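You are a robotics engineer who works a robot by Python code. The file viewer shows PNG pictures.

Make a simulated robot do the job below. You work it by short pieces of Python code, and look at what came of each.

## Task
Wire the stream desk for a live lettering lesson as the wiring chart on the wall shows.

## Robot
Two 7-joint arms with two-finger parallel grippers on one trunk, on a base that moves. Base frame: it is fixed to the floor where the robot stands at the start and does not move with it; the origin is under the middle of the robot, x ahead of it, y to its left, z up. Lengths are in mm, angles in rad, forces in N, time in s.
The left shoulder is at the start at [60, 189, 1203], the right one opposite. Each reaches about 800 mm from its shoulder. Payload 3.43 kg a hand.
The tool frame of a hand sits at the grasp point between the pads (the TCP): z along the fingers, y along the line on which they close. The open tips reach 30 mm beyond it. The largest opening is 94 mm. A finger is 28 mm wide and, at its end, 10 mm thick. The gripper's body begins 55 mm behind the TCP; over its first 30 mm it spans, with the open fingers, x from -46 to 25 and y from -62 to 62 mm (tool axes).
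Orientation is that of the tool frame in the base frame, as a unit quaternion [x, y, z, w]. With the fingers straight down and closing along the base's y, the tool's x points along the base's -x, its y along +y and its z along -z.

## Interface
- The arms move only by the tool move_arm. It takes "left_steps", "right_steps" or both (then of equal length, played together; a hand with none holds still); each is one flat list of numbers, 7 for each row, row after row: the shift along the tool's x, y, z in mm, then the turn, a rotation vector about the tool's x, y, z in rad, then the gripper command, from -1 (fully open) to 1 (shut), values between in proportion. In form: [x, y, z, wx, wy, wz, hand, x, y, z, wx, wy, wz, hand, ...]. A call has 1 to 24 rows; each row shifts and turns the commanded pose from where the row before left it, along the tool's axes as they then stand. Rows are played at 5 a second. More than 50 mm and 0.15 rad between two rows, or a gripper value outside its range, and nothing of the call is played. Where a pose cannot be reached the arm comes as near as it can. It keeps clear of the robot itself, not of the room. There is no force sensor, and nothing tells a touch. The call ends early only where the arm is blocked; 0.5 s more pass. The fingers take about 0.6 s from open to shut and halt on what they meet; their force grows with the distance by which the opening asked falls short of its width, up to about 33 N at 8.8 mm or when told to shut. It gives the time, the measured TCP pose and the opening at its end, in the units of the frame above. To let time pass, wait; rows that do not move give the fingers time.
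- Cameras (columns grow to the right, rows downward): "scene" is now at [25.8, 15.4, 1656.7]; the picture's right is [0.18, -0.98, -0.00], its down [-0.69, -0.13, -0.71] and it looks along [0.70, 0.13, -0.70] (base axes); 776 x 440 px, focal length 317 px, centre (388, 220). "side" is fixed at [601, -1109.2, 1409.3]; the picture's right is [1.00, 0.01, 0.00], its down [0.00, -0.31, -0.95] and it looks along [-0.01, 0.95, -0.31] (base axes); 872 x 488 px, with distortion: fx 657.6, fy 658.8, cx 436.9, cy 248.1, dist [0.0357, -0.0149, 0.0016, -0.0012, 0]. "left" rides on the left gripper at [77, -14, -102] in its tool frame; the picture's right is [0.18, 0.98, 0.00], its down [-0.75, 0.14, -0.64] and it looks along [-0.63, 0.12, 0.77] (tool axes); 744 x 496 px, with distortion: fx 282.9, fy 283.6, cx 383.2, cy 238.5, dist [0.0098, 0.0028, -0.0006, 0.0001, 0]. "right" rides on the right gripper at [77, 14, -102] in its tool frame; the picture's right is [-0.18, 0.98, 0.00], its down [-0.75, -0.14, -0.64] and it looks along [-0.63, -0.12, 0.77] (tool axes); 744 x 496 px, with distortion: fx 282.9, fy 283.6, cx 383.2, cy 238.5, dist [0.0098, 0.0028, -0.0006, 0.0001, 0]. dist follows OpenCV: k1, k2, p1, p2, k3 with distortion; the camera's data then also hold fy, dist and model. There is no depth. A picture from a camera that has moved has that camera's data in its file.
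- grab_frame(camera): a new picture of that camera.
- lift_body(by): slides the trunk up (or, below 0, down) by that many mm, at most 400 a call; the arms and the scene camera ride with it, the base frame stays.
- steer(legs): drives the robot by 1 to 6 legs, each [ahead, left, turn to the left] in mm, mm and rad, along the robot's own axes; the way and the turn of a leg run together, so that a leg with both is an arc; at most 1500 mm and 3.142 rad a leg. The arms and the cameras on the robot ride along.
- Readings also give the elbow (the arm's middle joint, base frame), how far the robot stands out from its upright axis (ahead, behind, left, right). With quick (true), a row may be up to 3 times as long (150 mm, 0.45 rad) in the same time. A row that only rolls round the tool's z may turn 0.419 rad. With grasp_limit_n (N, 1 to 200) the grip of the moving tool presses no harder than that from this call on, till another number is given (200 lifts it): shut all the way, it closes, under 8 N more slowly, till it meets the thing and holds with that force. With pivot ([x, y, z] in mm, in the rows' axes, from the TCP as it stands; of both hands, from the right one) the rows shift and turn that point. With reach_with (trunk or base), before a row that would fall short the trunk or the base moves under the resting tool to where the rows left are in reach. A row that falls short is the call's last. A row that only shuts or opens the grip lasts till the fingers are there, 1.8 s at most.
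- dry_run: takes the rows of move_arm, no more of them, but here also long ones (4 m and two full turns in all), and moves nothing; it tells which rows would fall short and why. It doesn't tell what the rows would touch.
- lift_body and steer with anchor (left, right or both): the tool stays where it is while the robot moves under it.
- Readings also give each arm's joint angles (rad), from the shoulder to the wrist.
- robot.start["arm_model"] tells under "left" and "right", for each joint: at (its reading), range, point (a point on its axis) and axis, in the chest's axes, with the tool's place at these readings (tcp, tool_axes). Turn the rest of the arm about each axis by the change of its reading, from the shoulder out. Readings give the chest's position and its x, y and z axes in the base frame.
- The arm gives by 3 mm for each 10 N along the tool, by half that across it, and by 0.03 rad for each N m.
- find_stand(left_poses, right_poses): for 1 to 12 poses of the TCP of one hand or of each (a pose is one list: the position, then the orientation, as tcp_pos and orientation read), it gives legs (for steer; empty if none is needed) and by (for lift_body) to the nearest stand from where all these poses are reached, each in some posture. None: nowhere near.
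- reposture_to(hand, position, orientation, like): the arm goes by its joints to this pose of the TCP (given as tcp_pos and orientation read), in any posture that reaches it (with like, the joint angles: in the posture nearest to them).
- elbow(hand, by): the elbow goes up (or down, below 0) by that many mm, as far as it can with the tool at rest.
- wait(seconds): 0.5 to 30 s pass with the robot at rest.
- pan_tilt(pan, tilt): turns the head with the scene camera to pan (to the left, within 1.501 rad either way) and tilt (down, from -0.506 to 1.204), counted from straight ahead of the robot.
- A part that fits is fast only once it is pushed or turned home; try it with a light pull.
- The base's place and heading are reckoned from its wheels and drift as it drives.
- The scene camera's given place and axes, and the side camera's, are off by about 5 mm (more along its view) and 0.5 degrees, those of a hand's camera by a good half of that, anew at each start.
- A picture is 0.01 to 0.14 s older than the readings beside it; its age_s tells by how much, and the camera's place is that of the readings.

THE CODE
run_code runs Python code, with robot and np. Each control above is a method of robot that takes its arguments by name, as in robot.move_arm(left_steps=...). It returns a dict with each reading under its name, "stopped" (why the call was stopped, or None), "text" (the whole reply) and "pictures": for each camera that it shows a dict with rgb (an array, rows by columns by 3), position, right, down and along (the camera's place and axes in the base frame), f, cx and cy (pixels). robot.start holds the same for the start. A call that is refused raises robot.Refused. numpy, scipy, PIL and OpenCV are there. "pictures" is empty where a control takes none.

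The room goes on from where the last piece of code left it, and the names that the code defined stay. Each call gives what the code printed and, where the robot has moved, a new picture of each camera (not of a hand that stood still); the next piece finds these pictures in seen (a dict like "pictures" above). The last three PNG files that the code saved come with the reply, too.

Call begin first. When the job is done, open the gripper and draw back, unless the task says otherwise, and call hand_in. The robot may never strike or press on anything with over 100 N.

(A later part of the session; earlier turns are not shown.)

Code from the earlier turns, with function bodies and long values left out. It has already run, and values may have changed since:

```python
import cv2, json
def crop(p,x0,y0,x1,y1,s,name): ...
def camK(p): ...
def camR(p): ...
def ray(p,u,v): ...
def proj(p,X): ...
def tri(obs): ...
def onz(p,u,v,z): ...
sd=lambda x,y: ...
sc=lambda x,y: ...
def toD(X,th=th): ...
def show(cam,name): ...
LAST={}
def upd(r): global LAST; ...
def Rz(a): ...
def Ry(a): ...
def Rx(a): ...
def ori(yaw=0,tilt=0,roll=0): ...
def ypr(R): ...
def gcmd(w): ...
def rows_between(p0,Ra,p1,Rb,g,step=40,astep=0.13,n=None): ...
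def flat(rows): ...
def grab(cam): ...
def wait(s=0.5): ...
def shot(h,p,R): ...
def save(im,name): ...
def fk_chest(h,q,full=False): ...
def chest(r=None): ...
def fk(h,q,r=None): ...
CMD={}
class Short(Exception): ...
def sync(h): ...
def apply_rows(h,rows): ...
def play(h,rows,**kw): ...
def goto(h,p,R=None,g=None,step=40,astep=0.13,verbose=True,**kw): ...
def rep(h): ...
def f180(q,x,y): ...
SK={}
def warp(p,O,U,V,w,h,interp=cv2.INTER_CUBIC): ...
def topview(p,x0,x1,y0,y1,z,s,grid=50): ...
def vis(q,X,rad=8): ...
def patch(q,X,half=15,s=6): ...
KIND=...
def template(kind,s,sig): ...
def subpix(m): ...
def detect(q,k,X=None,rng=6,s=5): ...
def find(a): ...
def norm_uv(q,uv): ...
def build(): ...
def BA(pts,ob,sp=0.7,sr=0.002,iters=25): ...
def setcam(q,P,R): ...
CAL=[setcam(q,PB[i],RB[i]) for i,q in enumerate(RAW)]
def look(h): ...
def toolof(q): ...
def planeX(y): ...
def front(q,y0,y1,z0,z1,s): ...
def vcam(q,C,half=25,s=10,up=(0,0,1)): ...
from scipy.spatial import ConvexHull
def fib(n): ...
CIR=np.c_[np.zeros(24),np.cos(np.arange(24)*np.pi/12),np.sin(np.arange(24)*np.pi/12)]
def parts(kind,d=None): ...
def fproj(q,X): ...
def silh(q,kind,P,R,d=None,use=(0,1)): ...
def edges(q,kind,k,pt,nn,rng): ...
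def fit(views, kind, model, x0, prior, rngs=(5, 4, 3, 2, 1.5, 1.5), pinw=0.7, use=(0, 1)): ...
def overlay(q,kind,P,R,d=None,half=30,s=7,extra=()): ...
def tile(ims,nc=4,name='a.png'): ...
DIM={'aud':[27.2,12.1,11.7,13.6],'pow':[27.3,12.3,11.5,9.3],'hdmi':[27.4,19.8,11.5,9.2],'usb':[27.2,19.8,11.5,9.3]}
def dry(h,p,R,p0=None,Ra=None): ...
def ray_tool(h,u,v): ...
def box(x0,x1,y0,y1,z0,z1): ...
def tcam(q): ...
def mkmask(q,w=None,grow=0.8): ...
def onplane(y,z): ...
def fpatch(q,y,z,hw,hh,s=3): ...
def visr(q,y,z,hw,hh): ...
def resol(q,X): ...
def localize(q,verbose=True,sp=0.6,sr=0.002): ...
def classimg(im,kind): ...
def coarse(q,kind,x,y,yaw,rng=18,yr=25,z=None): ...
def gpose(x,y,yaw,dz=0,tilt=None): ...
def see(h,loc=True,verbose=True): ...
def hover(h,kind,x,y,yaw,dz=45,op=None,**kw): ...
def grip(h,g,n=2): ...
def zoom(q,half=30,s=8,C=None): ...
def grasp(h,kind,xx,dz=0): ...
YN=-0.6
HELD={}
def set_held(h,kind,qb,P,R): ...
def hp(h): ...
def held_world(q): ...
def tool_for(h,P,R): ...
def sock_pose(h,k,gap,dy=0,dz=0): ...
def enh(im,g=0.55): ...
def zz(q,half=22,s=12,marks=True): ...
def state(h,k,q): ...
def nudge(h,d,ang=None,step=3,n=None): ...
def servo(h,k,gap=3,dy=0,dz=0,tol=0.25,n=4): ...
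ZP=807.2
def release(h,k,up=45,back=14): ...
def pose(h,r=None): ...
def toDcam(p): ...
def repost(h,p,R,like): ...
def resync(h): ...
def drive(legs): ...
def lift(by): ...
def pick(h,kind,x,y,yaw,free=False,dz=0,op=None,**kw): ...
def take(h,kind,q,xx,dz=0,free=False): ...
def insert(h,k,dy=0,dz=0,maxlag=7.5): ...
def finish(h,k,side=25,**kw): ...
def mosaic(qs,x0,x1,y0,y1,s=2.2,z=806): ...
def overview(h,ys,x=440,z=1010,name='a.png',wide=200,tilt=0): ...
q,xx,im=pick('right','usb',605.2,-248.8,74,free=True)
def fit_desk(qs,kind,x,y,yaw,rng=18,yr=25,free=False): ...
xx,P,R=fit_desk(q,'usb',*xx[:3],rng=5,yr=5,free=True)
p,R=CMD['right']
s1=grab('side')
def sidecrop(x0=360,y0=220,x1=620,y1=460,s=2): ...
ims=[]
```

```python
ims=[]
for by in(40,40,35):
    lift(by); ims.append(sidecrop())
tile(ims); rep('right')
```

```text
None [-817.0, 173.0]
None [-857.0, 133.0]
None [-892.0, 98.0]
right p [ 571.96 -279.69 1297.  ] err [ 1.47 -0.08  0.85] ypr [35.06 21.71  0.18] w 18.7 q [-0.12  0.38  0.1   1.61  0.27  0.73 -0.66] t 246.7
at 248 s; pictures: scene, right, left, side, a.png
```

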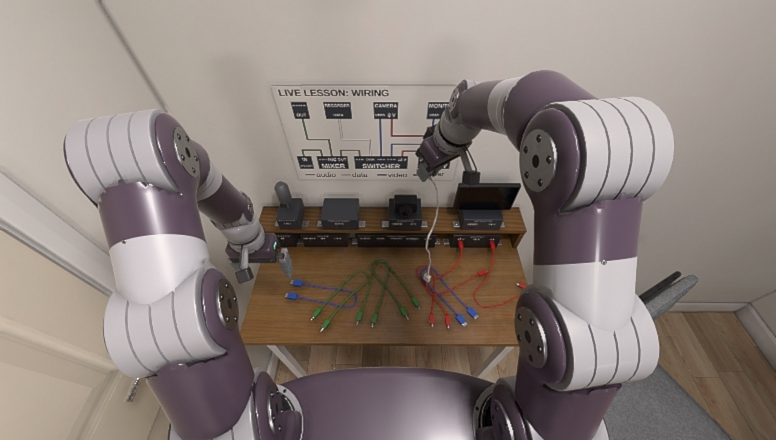

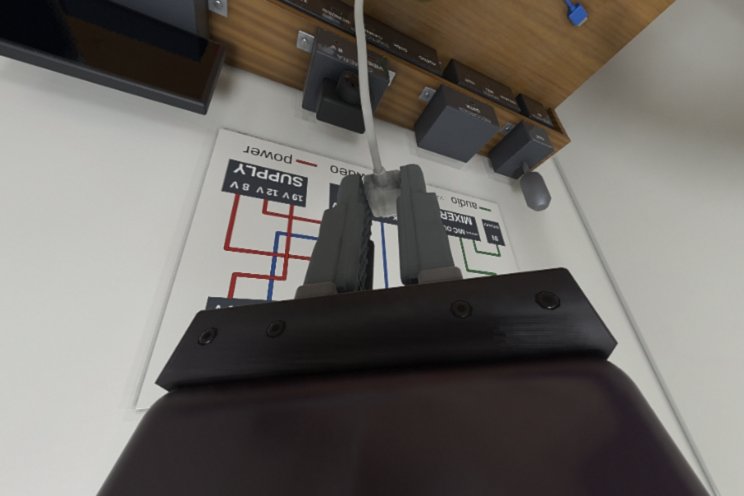

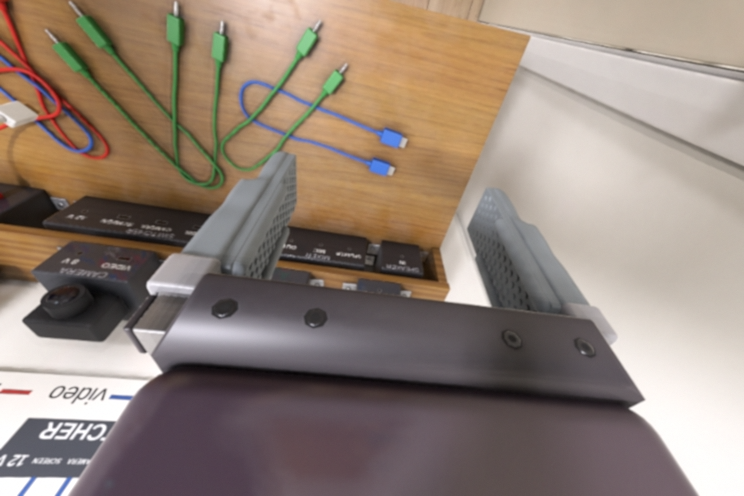

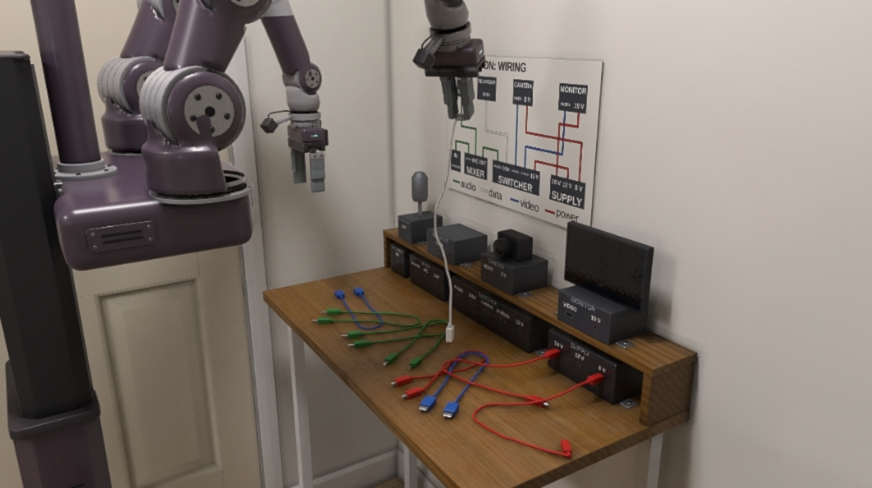

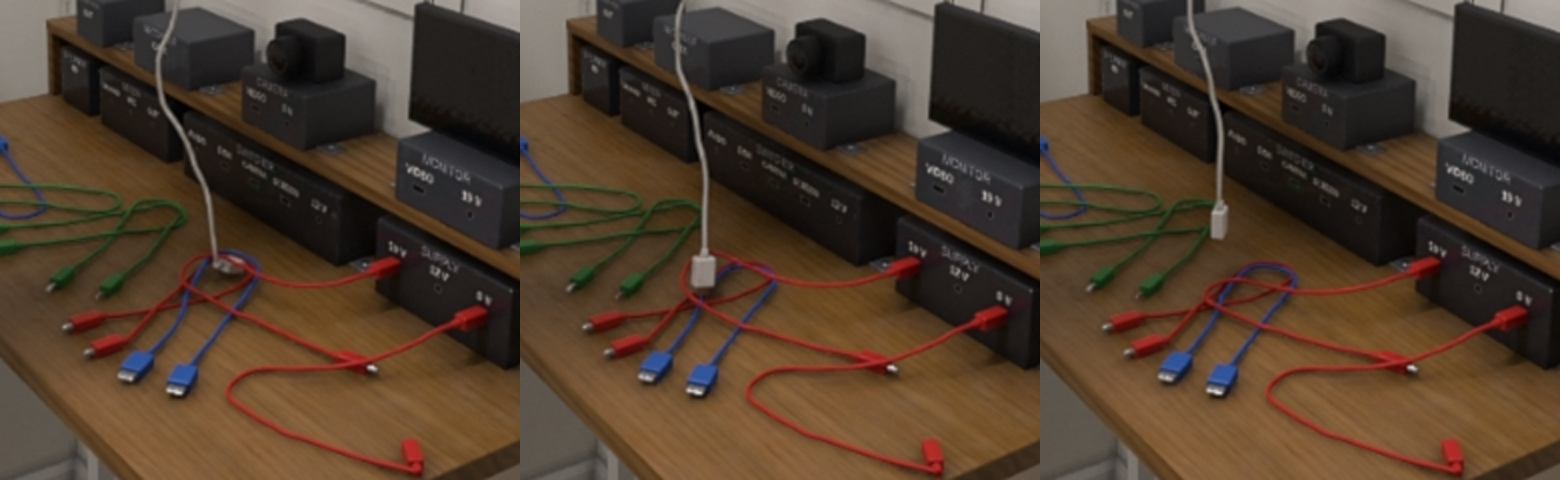

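```python
goto('right',[610,-245,1290],ori(0,26),step=10); wait(1.5)
print(dry('right',[655,-245,1268],ori(0,26)))
goto('right',[655,-245,1268],step=8); wait(1); ims=[sidecrop()]
goto('right',[610,-240,1240],step=10,verbose=False)
goto('right',[540,-225,1200],step=12); ims.append(sidecrop())
goto('right',[470,-200,1120],step=15); ims.append(sidecrop())
tile(ims)
```

```text
right p [ 608.88 -245.06 1289.4 ] err [-1.12 -0.06 -0.6 ] ypr [-0.04 26.55  0.05] w 18.7 q [-0.29  0.47  0.09  1.51 -0.23  0.63  0.46] t 250.7
every row is in reach
right p [ 653.07 -246.03 1269.5 ] err [-1.93 -1.03  1.5 ] ypr [-0.04 26.55  0.05] w 18.7 q [-0.27  0.65  0.06  1.32 -0.2   0.67  0.4 ] t 254.1
right p [ 539.22 -226.56 1199.8 ] err [-0.78 -1.56 -0.2 ] ypr [-0.12 26.11 -0.17] w 18.7 q [-0.4   0.35  0.34  1.75 -0.57  0.33  0.91] t 259.4
right p [ 470.73 -201.17 1119.4 ] err [ 0.73 -1.17 -0.6 ] ypr [-0.09 26.03 -0.03] w 18.7 q [-0.55  0.12  0.95  1.58 -1.18  0.25  1.67] t 261.7
at 262 s; pictures: scene, right, side, a.png
```

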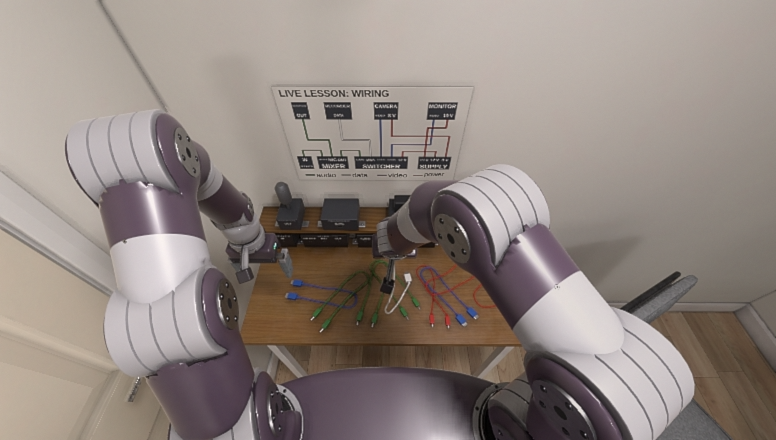

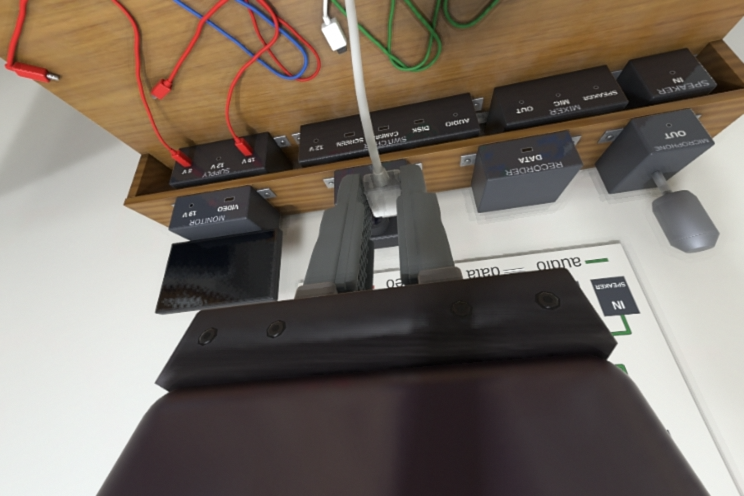

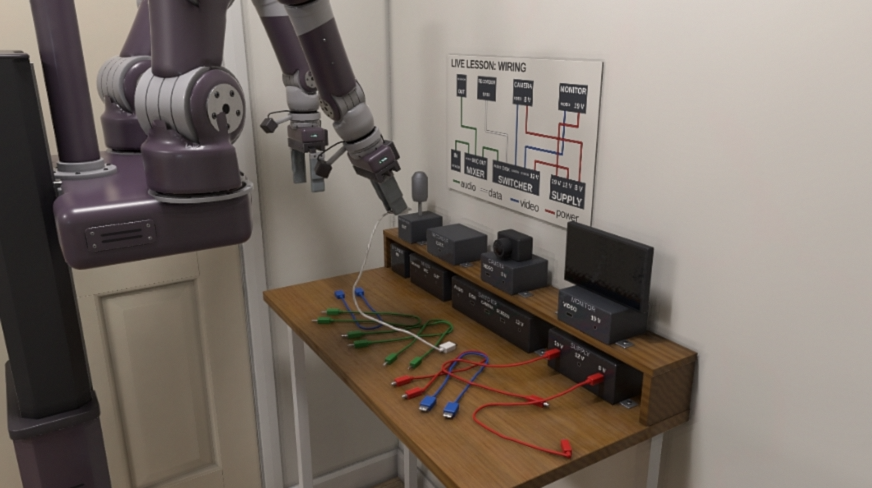

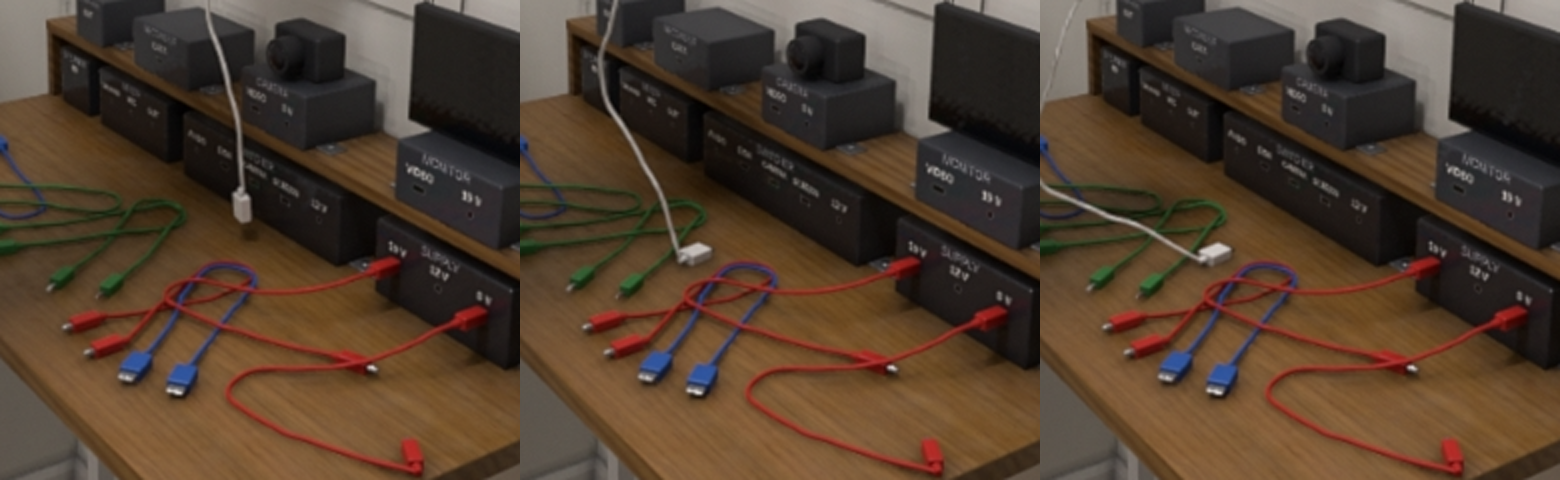

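```python
def trunk_home():
    by=-(LAST['trunk travel left (down, up)'][0]+775)*-1
    return by
def lift_anchor(by,h):
    r=upd(robot.lift_body(by=by,anchor=h)); print(r['stopped'],r['trunk travel left (down, up)']); wait(); resync('left');resync('right')
lift_anchor(-117,'right')
goto('right',[540,-185,980],step=15)
goto('right',*sock_pose('right','SW_DISK',30),step=15)
goto('left',[520,20,930],ori(-50,15),g=gcmd(80),verbose=False)
goto('left',[612,-55,872],ori(-80,28))
ql=see('left'); q=see('right'); state('right','SW_DISK',q); P,R=held_world(q)
tile([zz(HELD['right']['qb']),zz(q),enh(overlay(ql,'usb',P,R,s=9,half=29))])
```

```text
None [-807.0, 183.0]
right p [ 540.14 -184.48  981.1 ] err [0.14 0.52 1.1 ] ypr [-0.12 26.11 -0.17] w 18.7 q [-0.49  0.47  0.86  1.28 -1.04  0.25  1.48] t 269.4
right p [ 618.51 -163.02  867.8 ] err [-0.37 -0.33  0.23] ypr [-0.51 27.91  0.13] w 18.7 q [-0.46  1.1   0.59  0.85 -0.94  0.27  1.35] t 271.8
left p [611.14 -55.85 873.  ] err [-0.86 -0.85  1.  ] ypr [-80.06  27.83   0.08] w 80.3 q [ 0.07  1.19  0.46  0.8   0.73  0.77 -2.03] t 275.4
 loc left n 3 1 dx [-0.26 -0.39 -0.14  0.35 -0.1  -0.69] res 0.1
 loc right n 21 5 dx [-0.77  0.08 -0.86 -0.43 -0.9  -2.49] res 0.16
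  tip [-30.31   0.53  -0.  ] ang [ 0.05 -0.12 -0.12] cmd [-30.   0.   0.] lag [ 0.31 -0.53  0.  ] w 18.7
at 276 s; pictures: scene, right, left, side, a.png
```

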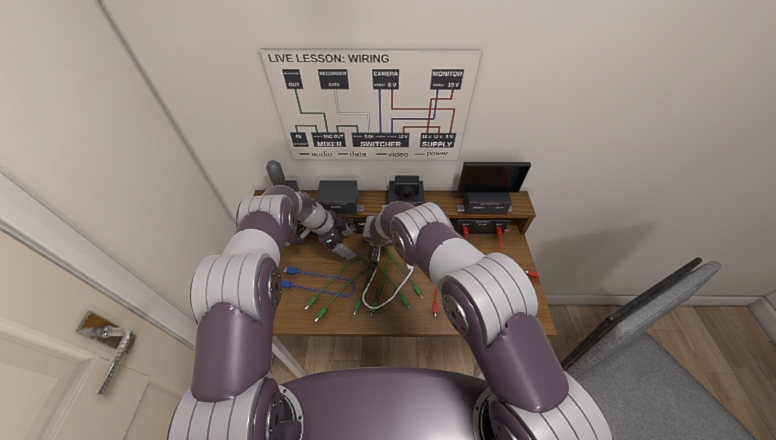

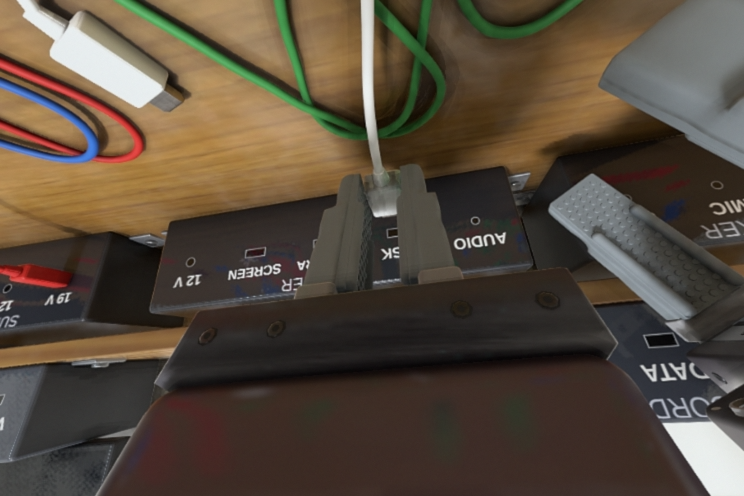

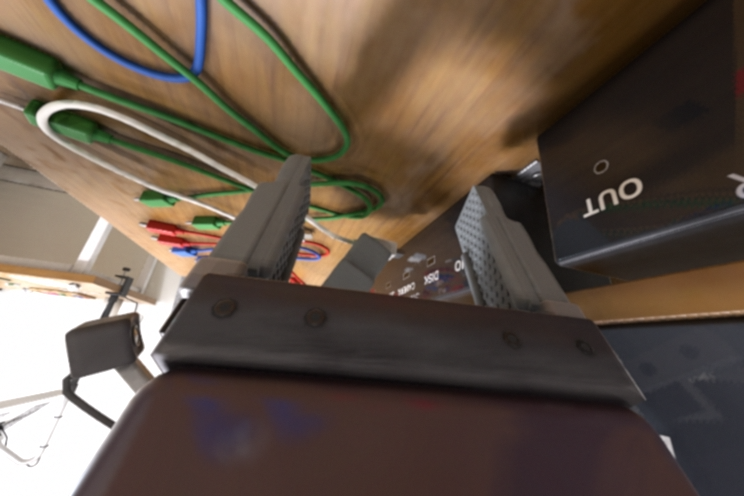

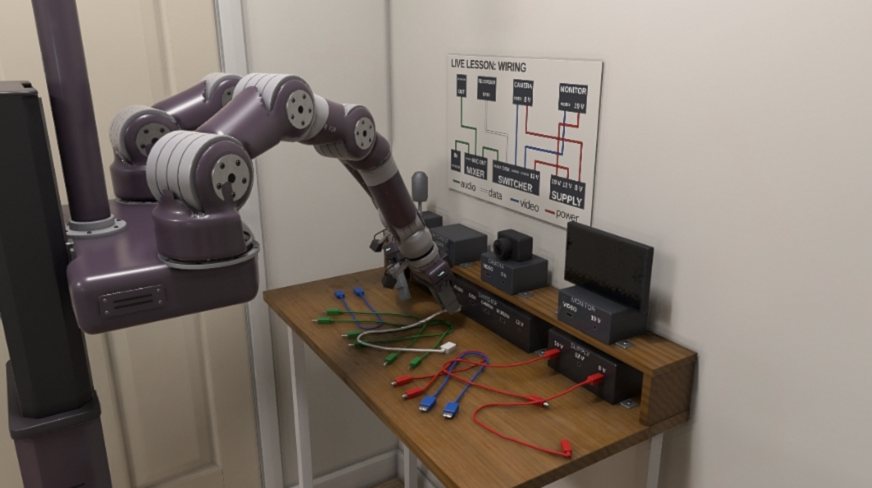

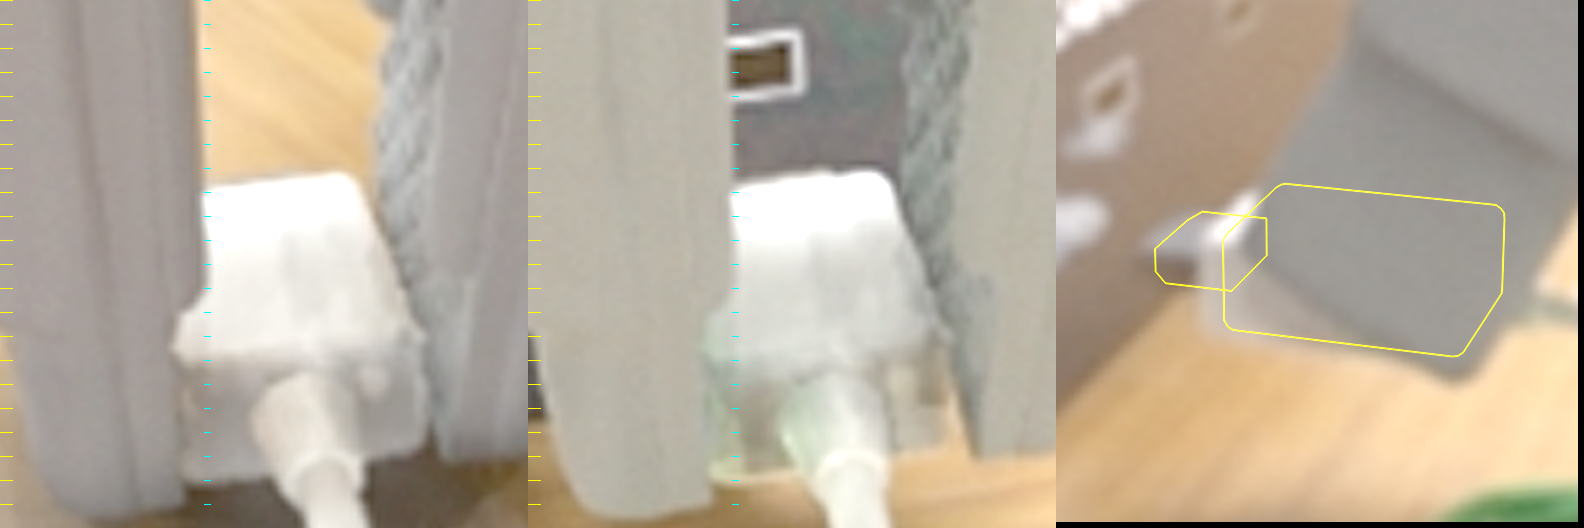

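```python
def wire(qv,q,half=29,s=12,k=None):
    h=q['cam']; P,R=held_world(q); kind=HELD[h]['kind']; p,Rt=toolof(q); w=DIM[kind][1]
    C=P+R@[-8,0,0]; im,(O,U,V)=vcam(qv,C,half,s); im=enh(im,0.7); nrm=np.cross(U,V)
    def pp(X):
        dd=X-qv['position']; Y=qv['position']+dd*((O-qv['position'])@nrm/(dd@nrm))[:,None]-O; return np.c_[Y@U/(U@U),Y@V/(V@V)]
    def ln(X,c,cl=True): cv2.polylines(im,[(pp(X)*16).astype(np.int32)],cl,c,1,cv2.LINE_AA,4)
    for x in parts(kind)[:2]:
        X=P+x@R.T; ln(X[ConvexHull(pp(X)).vertices],(255,255,0))
    sg=np.sign((qv['position']-p)@Rt[:,1])
    for y in(w/2,w/2+9):
        ln(p+np.array([[-14,sg*y,0],[-14,sg*y,30],[14,sg*y,30],[14,sg*y,0]])@Rt.T,(0,255,0),False)
    for kk,X in SK.items():
        a={'usb':6.85,'hdmi':7.85,'aud':2.55,'pow':3.55}[KIND[kk]]
        if np.linalg.norm(X-P)<150: ln(X+(np.array([[0,a,3.1],[0,a,-3.1],[0,-a,-3.1],[0,-a,3.1]]) if a>4 else CIR*a),(0,255,255))
    return im
goto('left',[605,-60,885],ori(-62,25),verbose=False); ql2=see('left')
tile([wire(ql,q,half=32),wire(ql2,q,half=32)])
```

```text
loc left n 9 3 dx [ 0.05 -1.14 -0.45 -0.55  0.38 -1.5 ] res 0.05
at 278 s; pictures: scene, left, side, a.png
```

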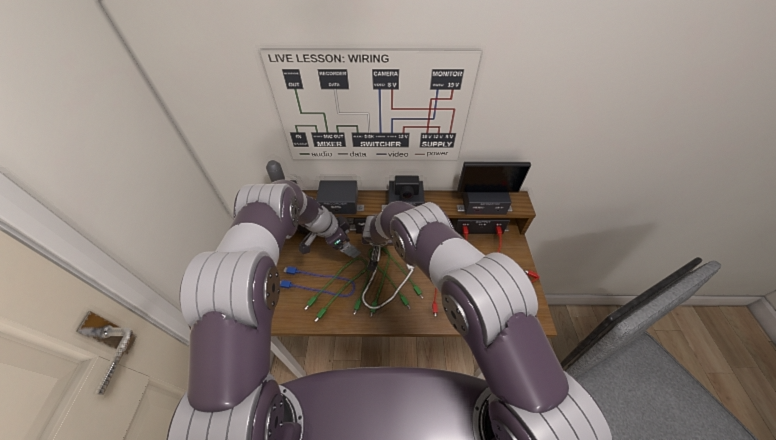

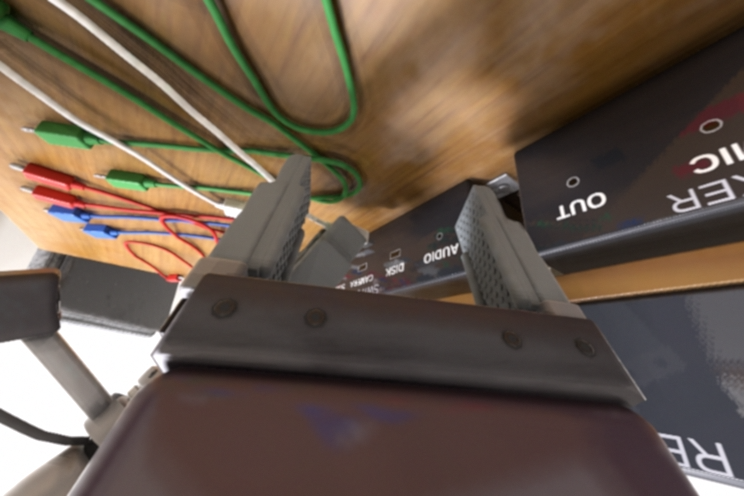

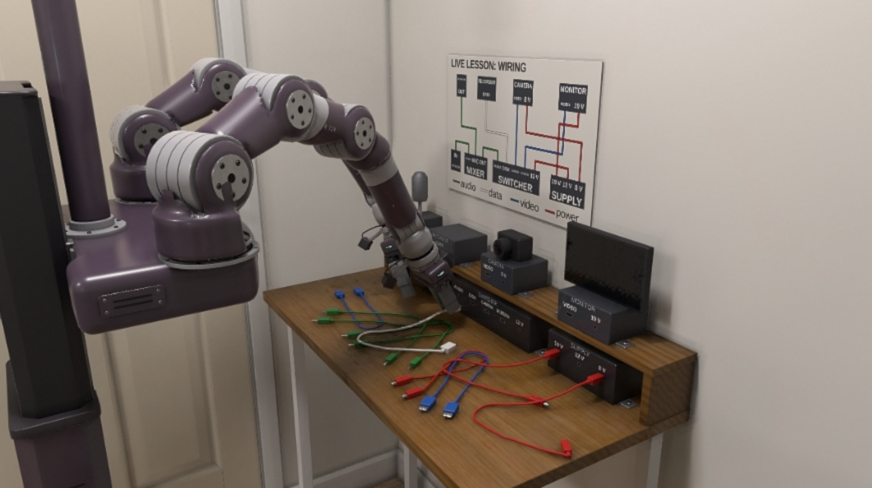

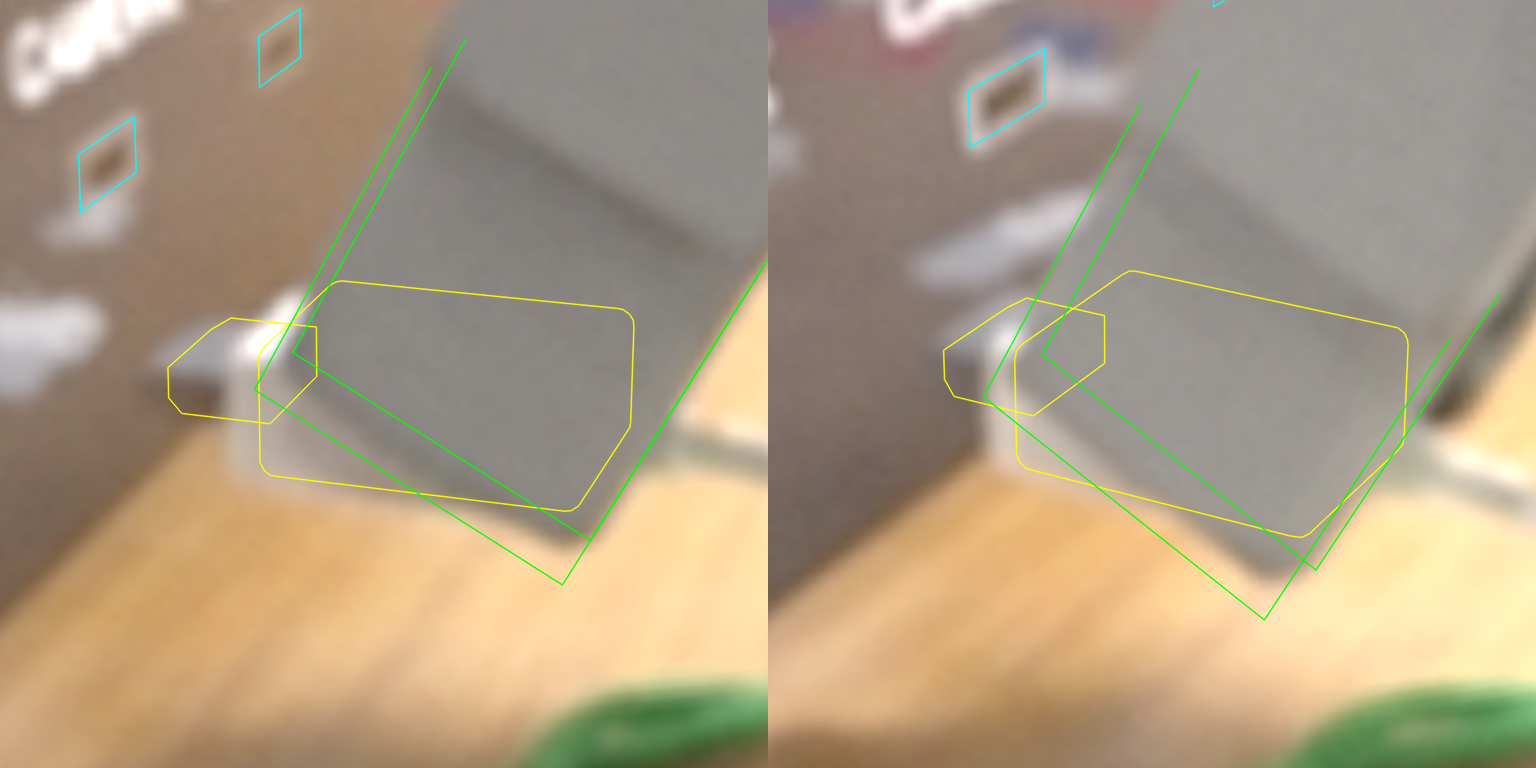

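```python
HELD['right']['t']=HELD['right']['t']+HELD['right']['R'][:,0]*2.0
DIM['usb']=[27.5,19.4,12.0,9.0]
goto('left',[612,-55,872],ori(-80,28),verbose=False)
ok=insert('right','SW_DISK'); print(ok)
q=see('right'); ql=see('left')
tile([zz(HELD['right']['q0']),zz(HELD['right']['q1']),wire(ql,q,half=26,s=10)])
```

```text
loc right n 21 4 dx [-0.87  0.11 -0.97 -0.36 -1.4  -2.43] res 0.15
  tip [-28.63   0.55   0.07] ang [ 0.06 -0.15 -0.12] cmd [-28.3   0.    0. ] lag [ 0.33 -0.55 -0.07] w 18.7
  tip [-2.82  0.22 -0.02] ang [ 0.07 -0.11 -0.13] cmd [-2.67 -0.55 -0.07] lag [ 0.14 -0.78 -0.05] w 18.7
  tip [-2.82  0.22 -0.02] ang [ 0.07 -0.11 -0.13] cmd [-2.67 -0.55 -0.07] lag [ 0.14 -0.78 -0.05] w 18.7
  tip [ 1.34 -0.14  0.15] ang [0.11 0.09 0.02] cmd [ 3.64 -0.55 -0.07] lag [ 2.31 -0.41 -0.22] w 18.7
  tip [ 2.8  -0.2   0.16] ang [0.07 0.2  0.  ] cmd [ 6.14 -0.55 -0.07] lag [ 3.34 -0.36 -0.23] w 18.7
  tip [ 3.59 -0.2   0.16] ang [ 0.07  0.22 -0.01] cmd [ 8.14 -0.85 -0.17] lag [ 4.55 -0.65 -0.33] w 18.7
  tip [ 4.36 -0.2   0.16] ang [0.02 0.32 0.02] cmd [10.14 -0.94 -0.28] lag [ 5.78 -0.73 -0.44] w 18.7
  tip [ 8.01 -0.21  0.32] ang [ 0.02  0.23 -0.03] cmd [12.14 -0.97 -0.4 ] lag [ 4.14 -0.76 -0.72] w 18.7
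  tip [ 8.06 -0.21  0.3 ] ang [ 0.01  0.5  -0.02] cmd [14.14 -0.98 -0.21] lag [ 6.09 -0.77 -0.51] w 18.7
  tip [ 7.99 -0.2   0.37] ang [ 0.12 -0.19 -0.04] cmd [ 6.4  -0.98 -0.21] lag [-1.59 -0.78 -0.58] w 18.7
pull test: moved 0.07
True
 loc right n 16 3 dx [-0.25 -1.34 -0.41  0.89 -1.24  0.02] res 0.1
 loc left n 3 1 dx [-0.43 -1.17  0.16 -0.25 -0.33 -1.57] res 0.08
at 292 s; pictures: scene, right, left, side, a.png
```

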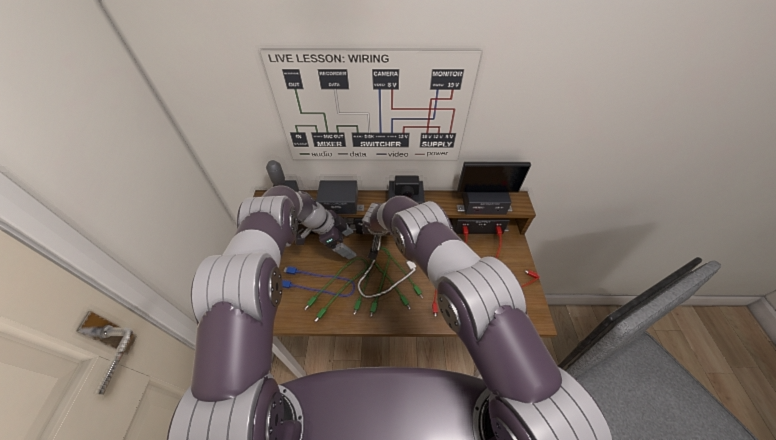

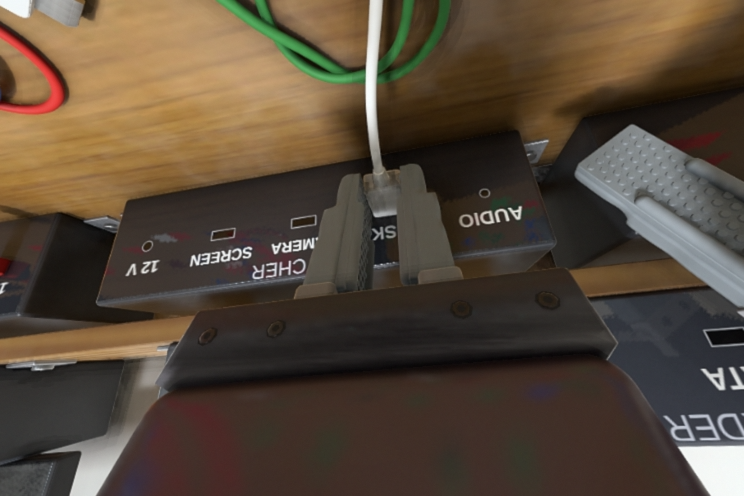

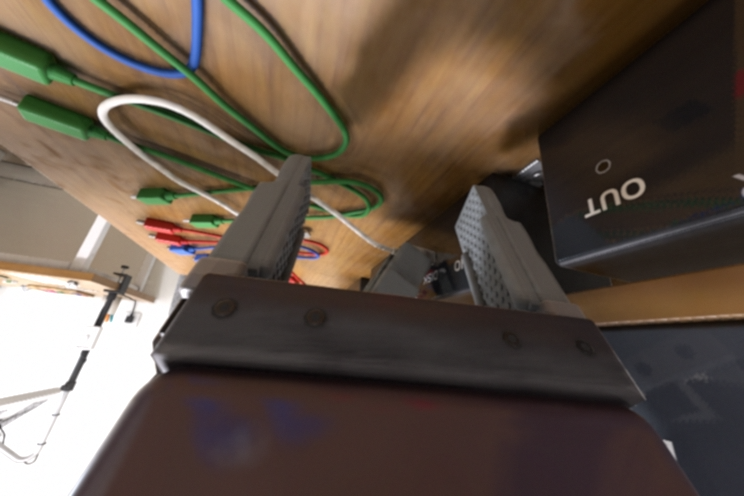

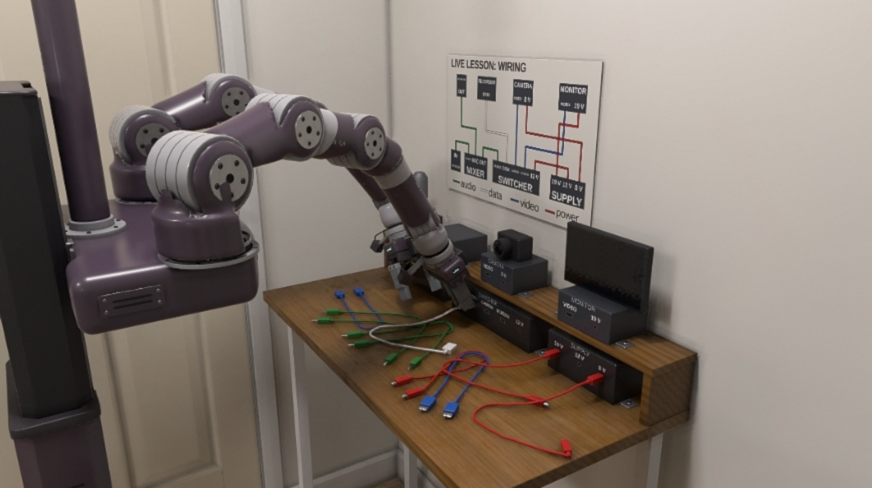

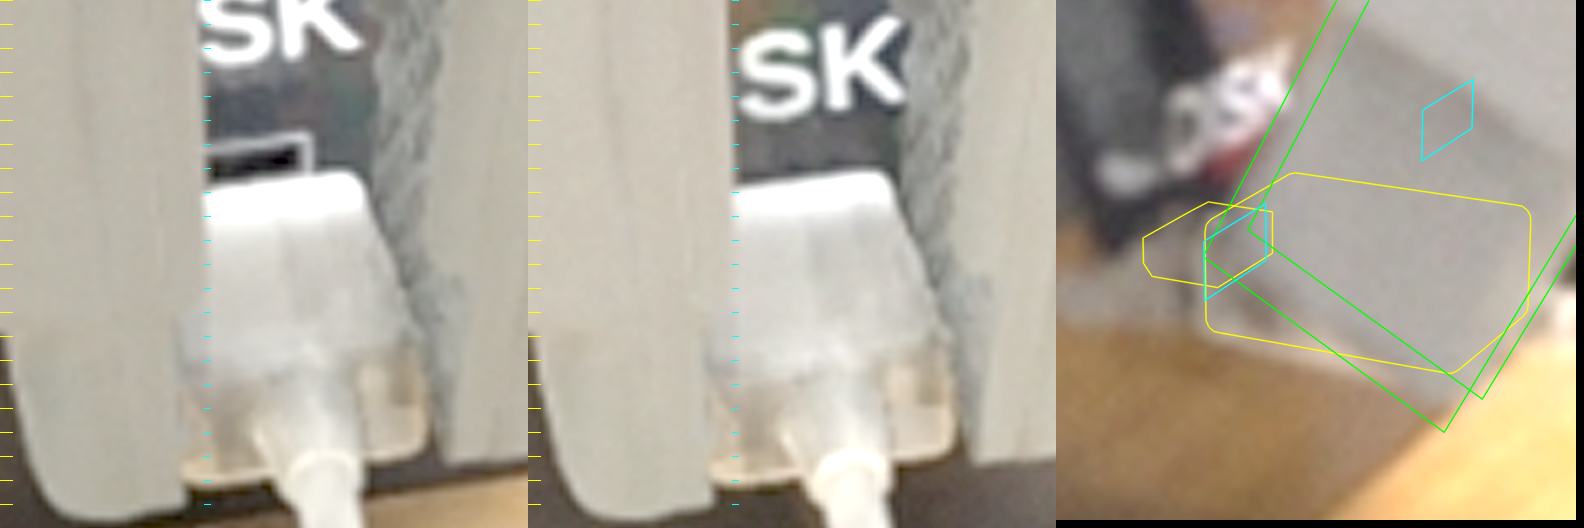

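```python
release('right','SW_DISK')
p,R=CMD['right']; goto('right',p+[-10,0,5],g=gcmd(70),verbose=False); q=see('right'); im=overlay(q,'usb',SK['SW_DISK'],Rz(YN),s=7,half=28)
goto('right',[520,-300,990],ori(0,10),verbose=False); goto('right',[450,-450,1000],ori(0,0))
goto('left',[560,0,950],ori(-40,15),verbose=False)
lift(-32)
OV=overview('left',[-150,0])
rep('left')
save(im,'b.png')
```

```text
loc right n 32 5 dx [-0.08 -0.07 -0.46 -0.88 -0.62 -1.14] res 0.12
right p [ 450.26 -449.57 1000.1 ] err [0.26 0.43 0.1 ] ypr [ 0.12  0.22 -0.07] w 69.8 q [ 0.21  0.6   0.26  1.92 -0.    0.36 -0.2 ] t 300.7
None [-777.0, 213.0]
left p [ 442.83    0.38 1009.  ] err [ 2.83  0.38 -1.  ] ypr [-0.13 -0.08  0.14] w 0.4 q [-0.01  0.36  0.43  1.89 -0.01  0.47  0.01] t 308.6
at 309 s; pictures: scene, right, left, side, a.png, b.png
```

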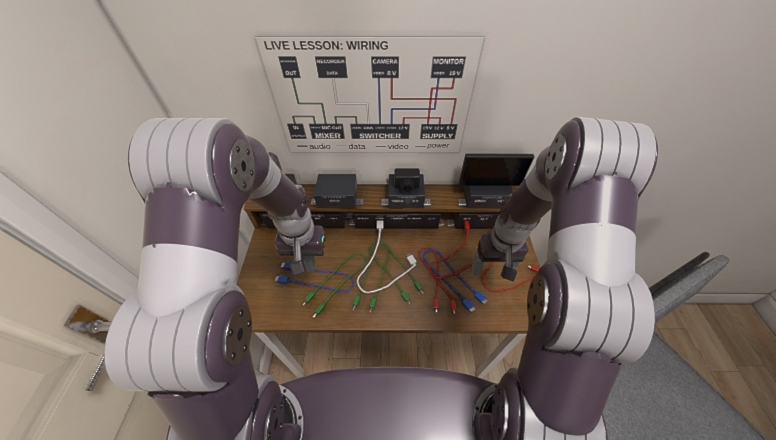

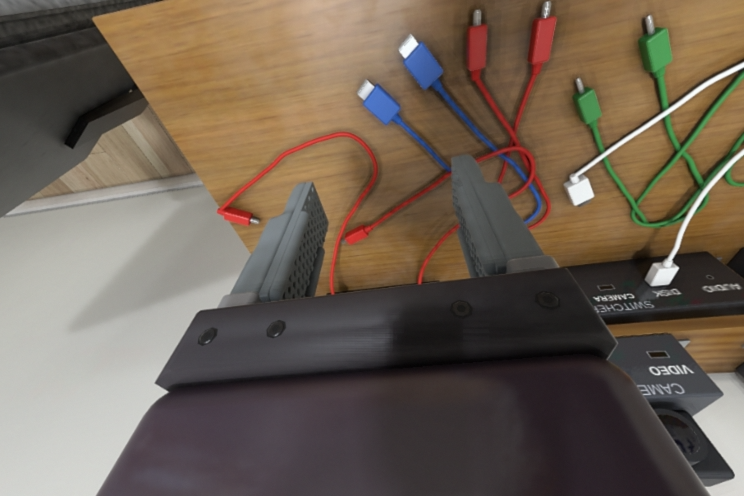

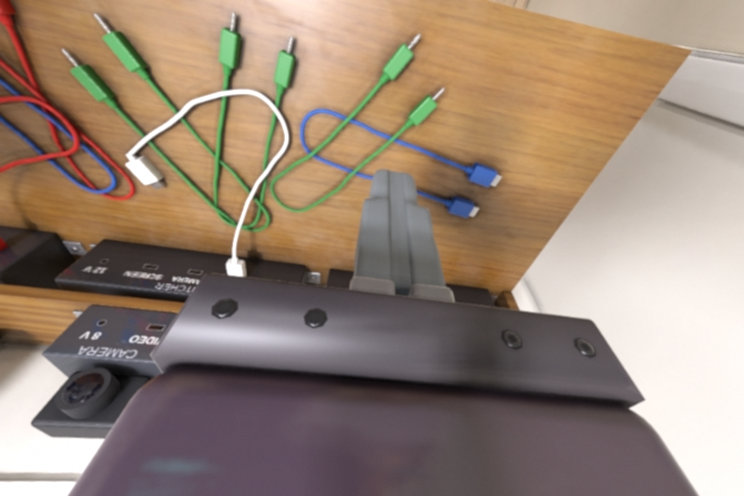

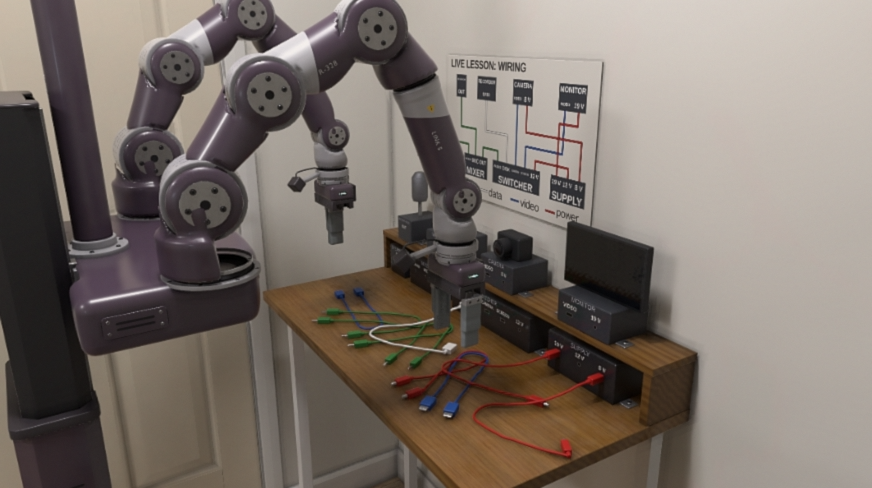

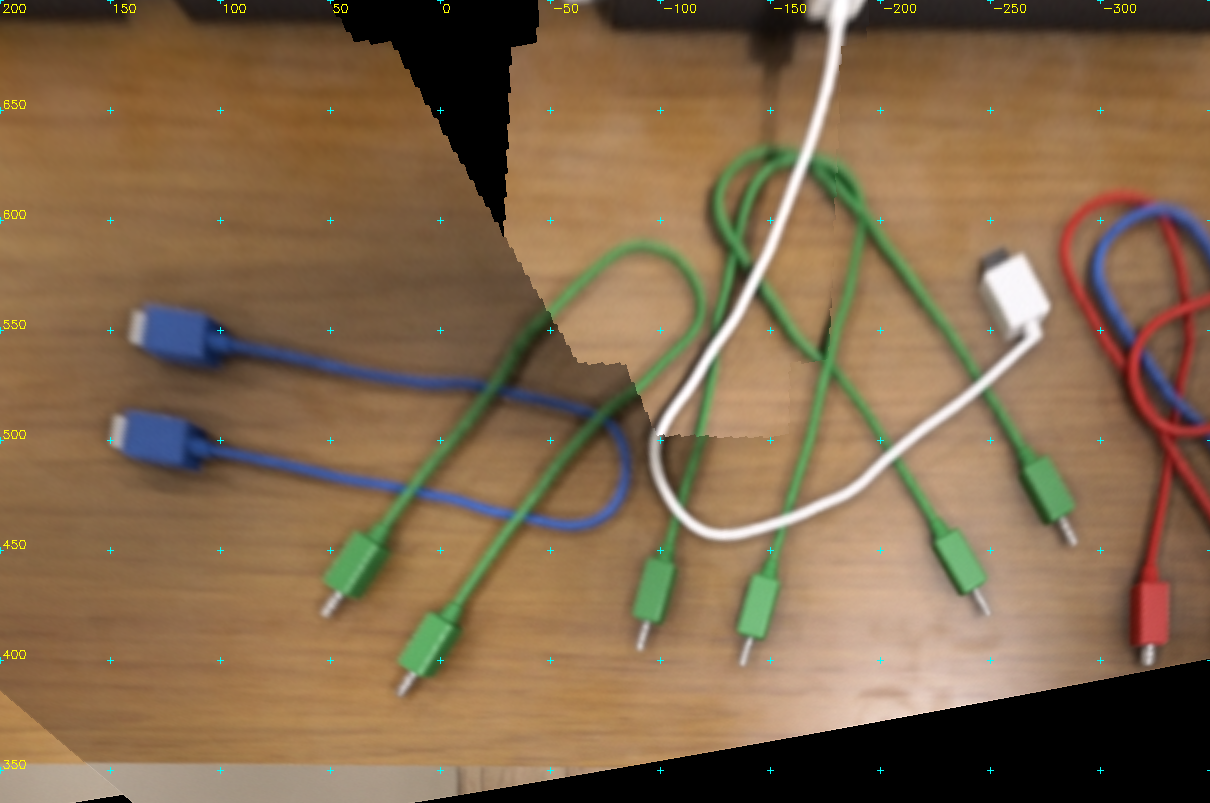

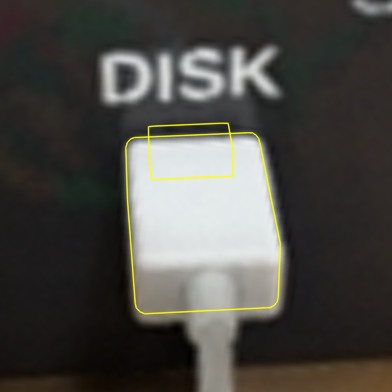

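```python
goto('left',[460,20,930],ori(70,10),g=gcmd(36),verbose=False)
print(dry('left',*gpose(431,44,147,45)))
q,xx,im=pick('left','aud',431,44,147)
ims=[im]+take('left','aud',q,xx)
tile(ims)
```

```text
every row is in reach
left p [455.19  29.1  880.4 ] err [ 1.13  0.08 -0.2 ] ypr [147.28  22.01   0.25] w 35.9 q [-0.04  0.78  0.7   1.2  -0.26  0.81  2.82] t 313.7
 plug aud [430.69  43.49 146.22  -0.01  -0.12  -0.15] e 0.19 n 132 coarse 0.88
 at bottom [ 0.07  0.66 -0.52]
 plug aud [431.41  43.03 146.45  -0.05  -0.11   0.52] e 0.36 n 130 coarse 0.62
 held [-13.9    0.31  35.79] pitch -0.21
 w 11.7
at 319 s; pictures: scene, left, side, a.png
```

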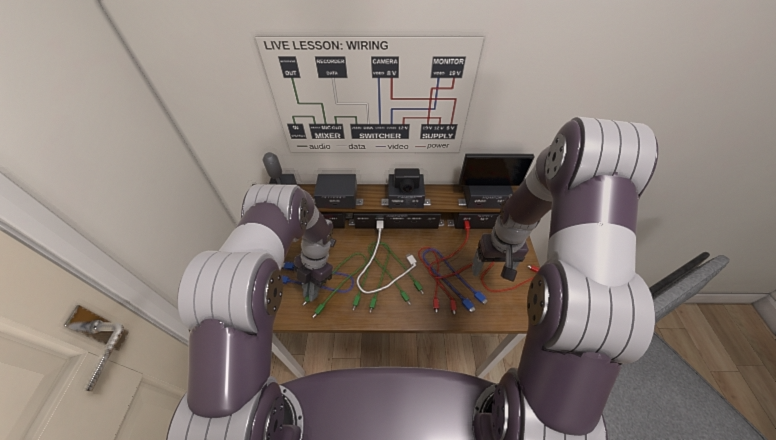

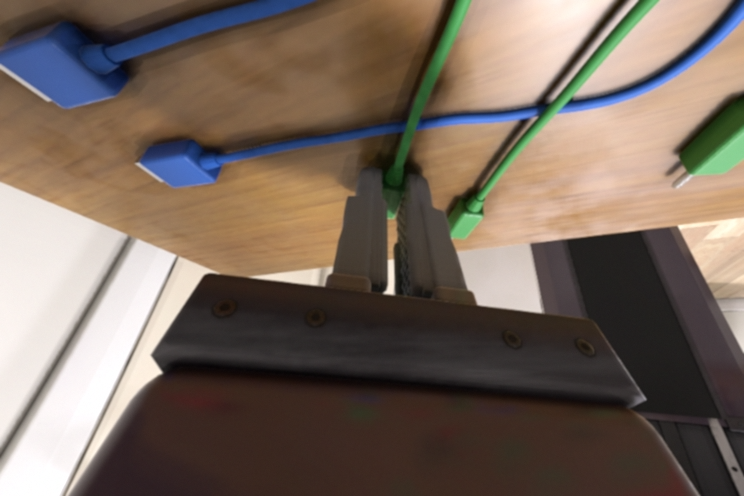

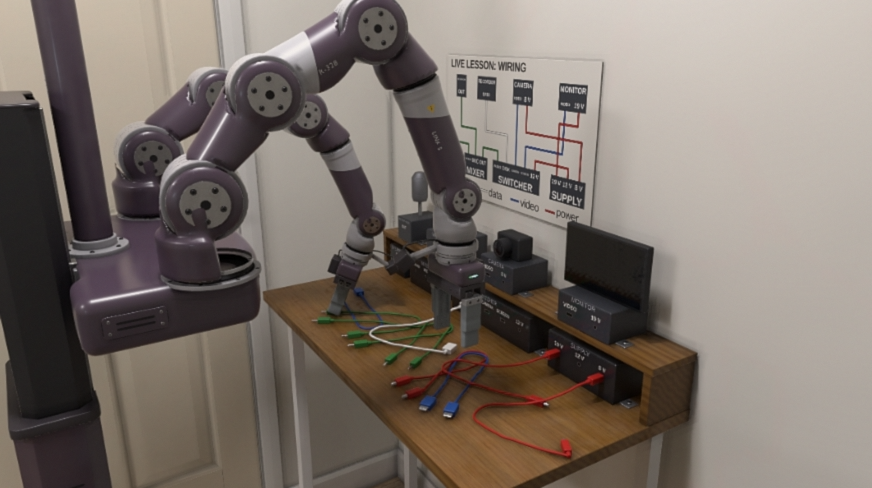

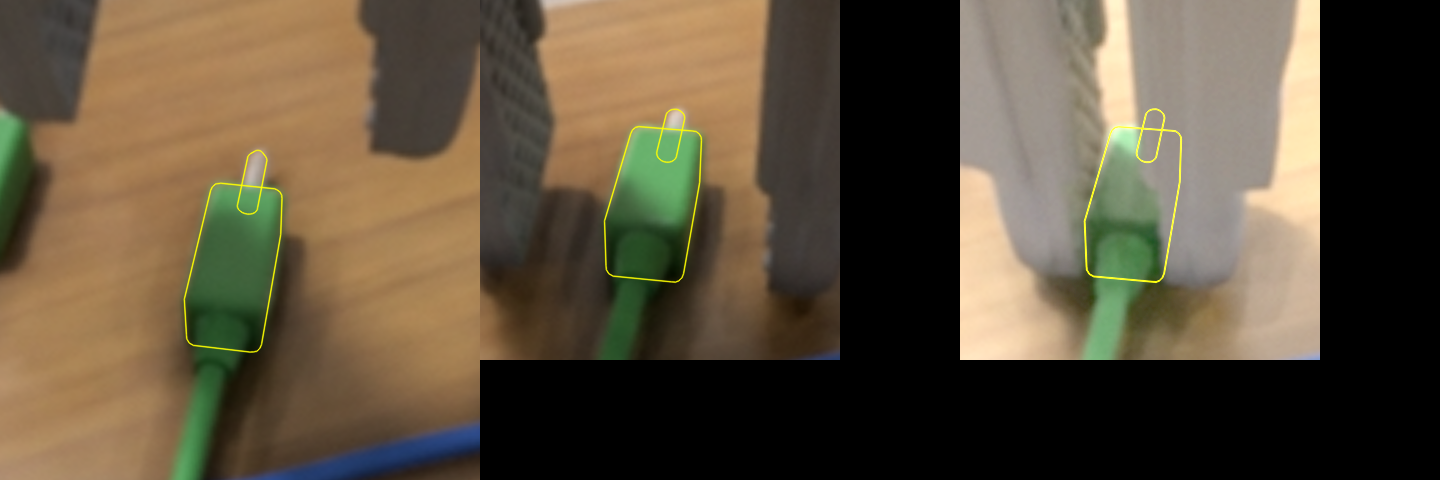

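```python
HELD['left']['t'][1]=0.0
p,R=CMD['left']; goto('left',p+[0,0,70],step=15,verbose=False)
goto('left',[520,70,930],ori(70,22),step=15)
goto('left',[590,86,900],ori(0,22),step=15)
goto('left',*sock_pose('left','MX_SPK',15),step=12)
q=see('left'); state('left','MX_SPK',q)
tile([zz(HELD['left']['qb']),zz(q)])
```

```text
left p [521.7   70.41 929.  ] err [ 1.7   0.41 -1.  ] ypr [69.77 21.92  0.05] w 11.7 q [-0.01  0.56  0.75  1.36 -0.86  0.48  2.  ] t 322.9
left p [592.59  84.82 901.  ] err [ 2.59 -1.18  1.  ] ypr [-0.04 22.09  0.27] w 11.7 q [ 0.19  1.06  0.03  1.67 -1.44 -0.07  1.25] t 325.5
left p [636.69  85.34 870.2 ] err [ 1.03 -1.09  0.26] ypr [-0.59 22.08 -0.1 ] w 11.7 q [ 0.18  1.35 -0.22  1.52 -2.55 -0.13  2.38] t 327.0
 loc left n 22 5 dx [-0.52 -0.17  0.09 -0.19 -1.43 -2.87] res 0.09
  tip [-13.96  -1.49  -0.  ] ang [-0.07 -0.05 -0.05] cmd [-15.   0.   0.] lag [-1.04  1.49  0.  ] w 11.7
at 327 s; pictures: scene, left, side, a.png
```

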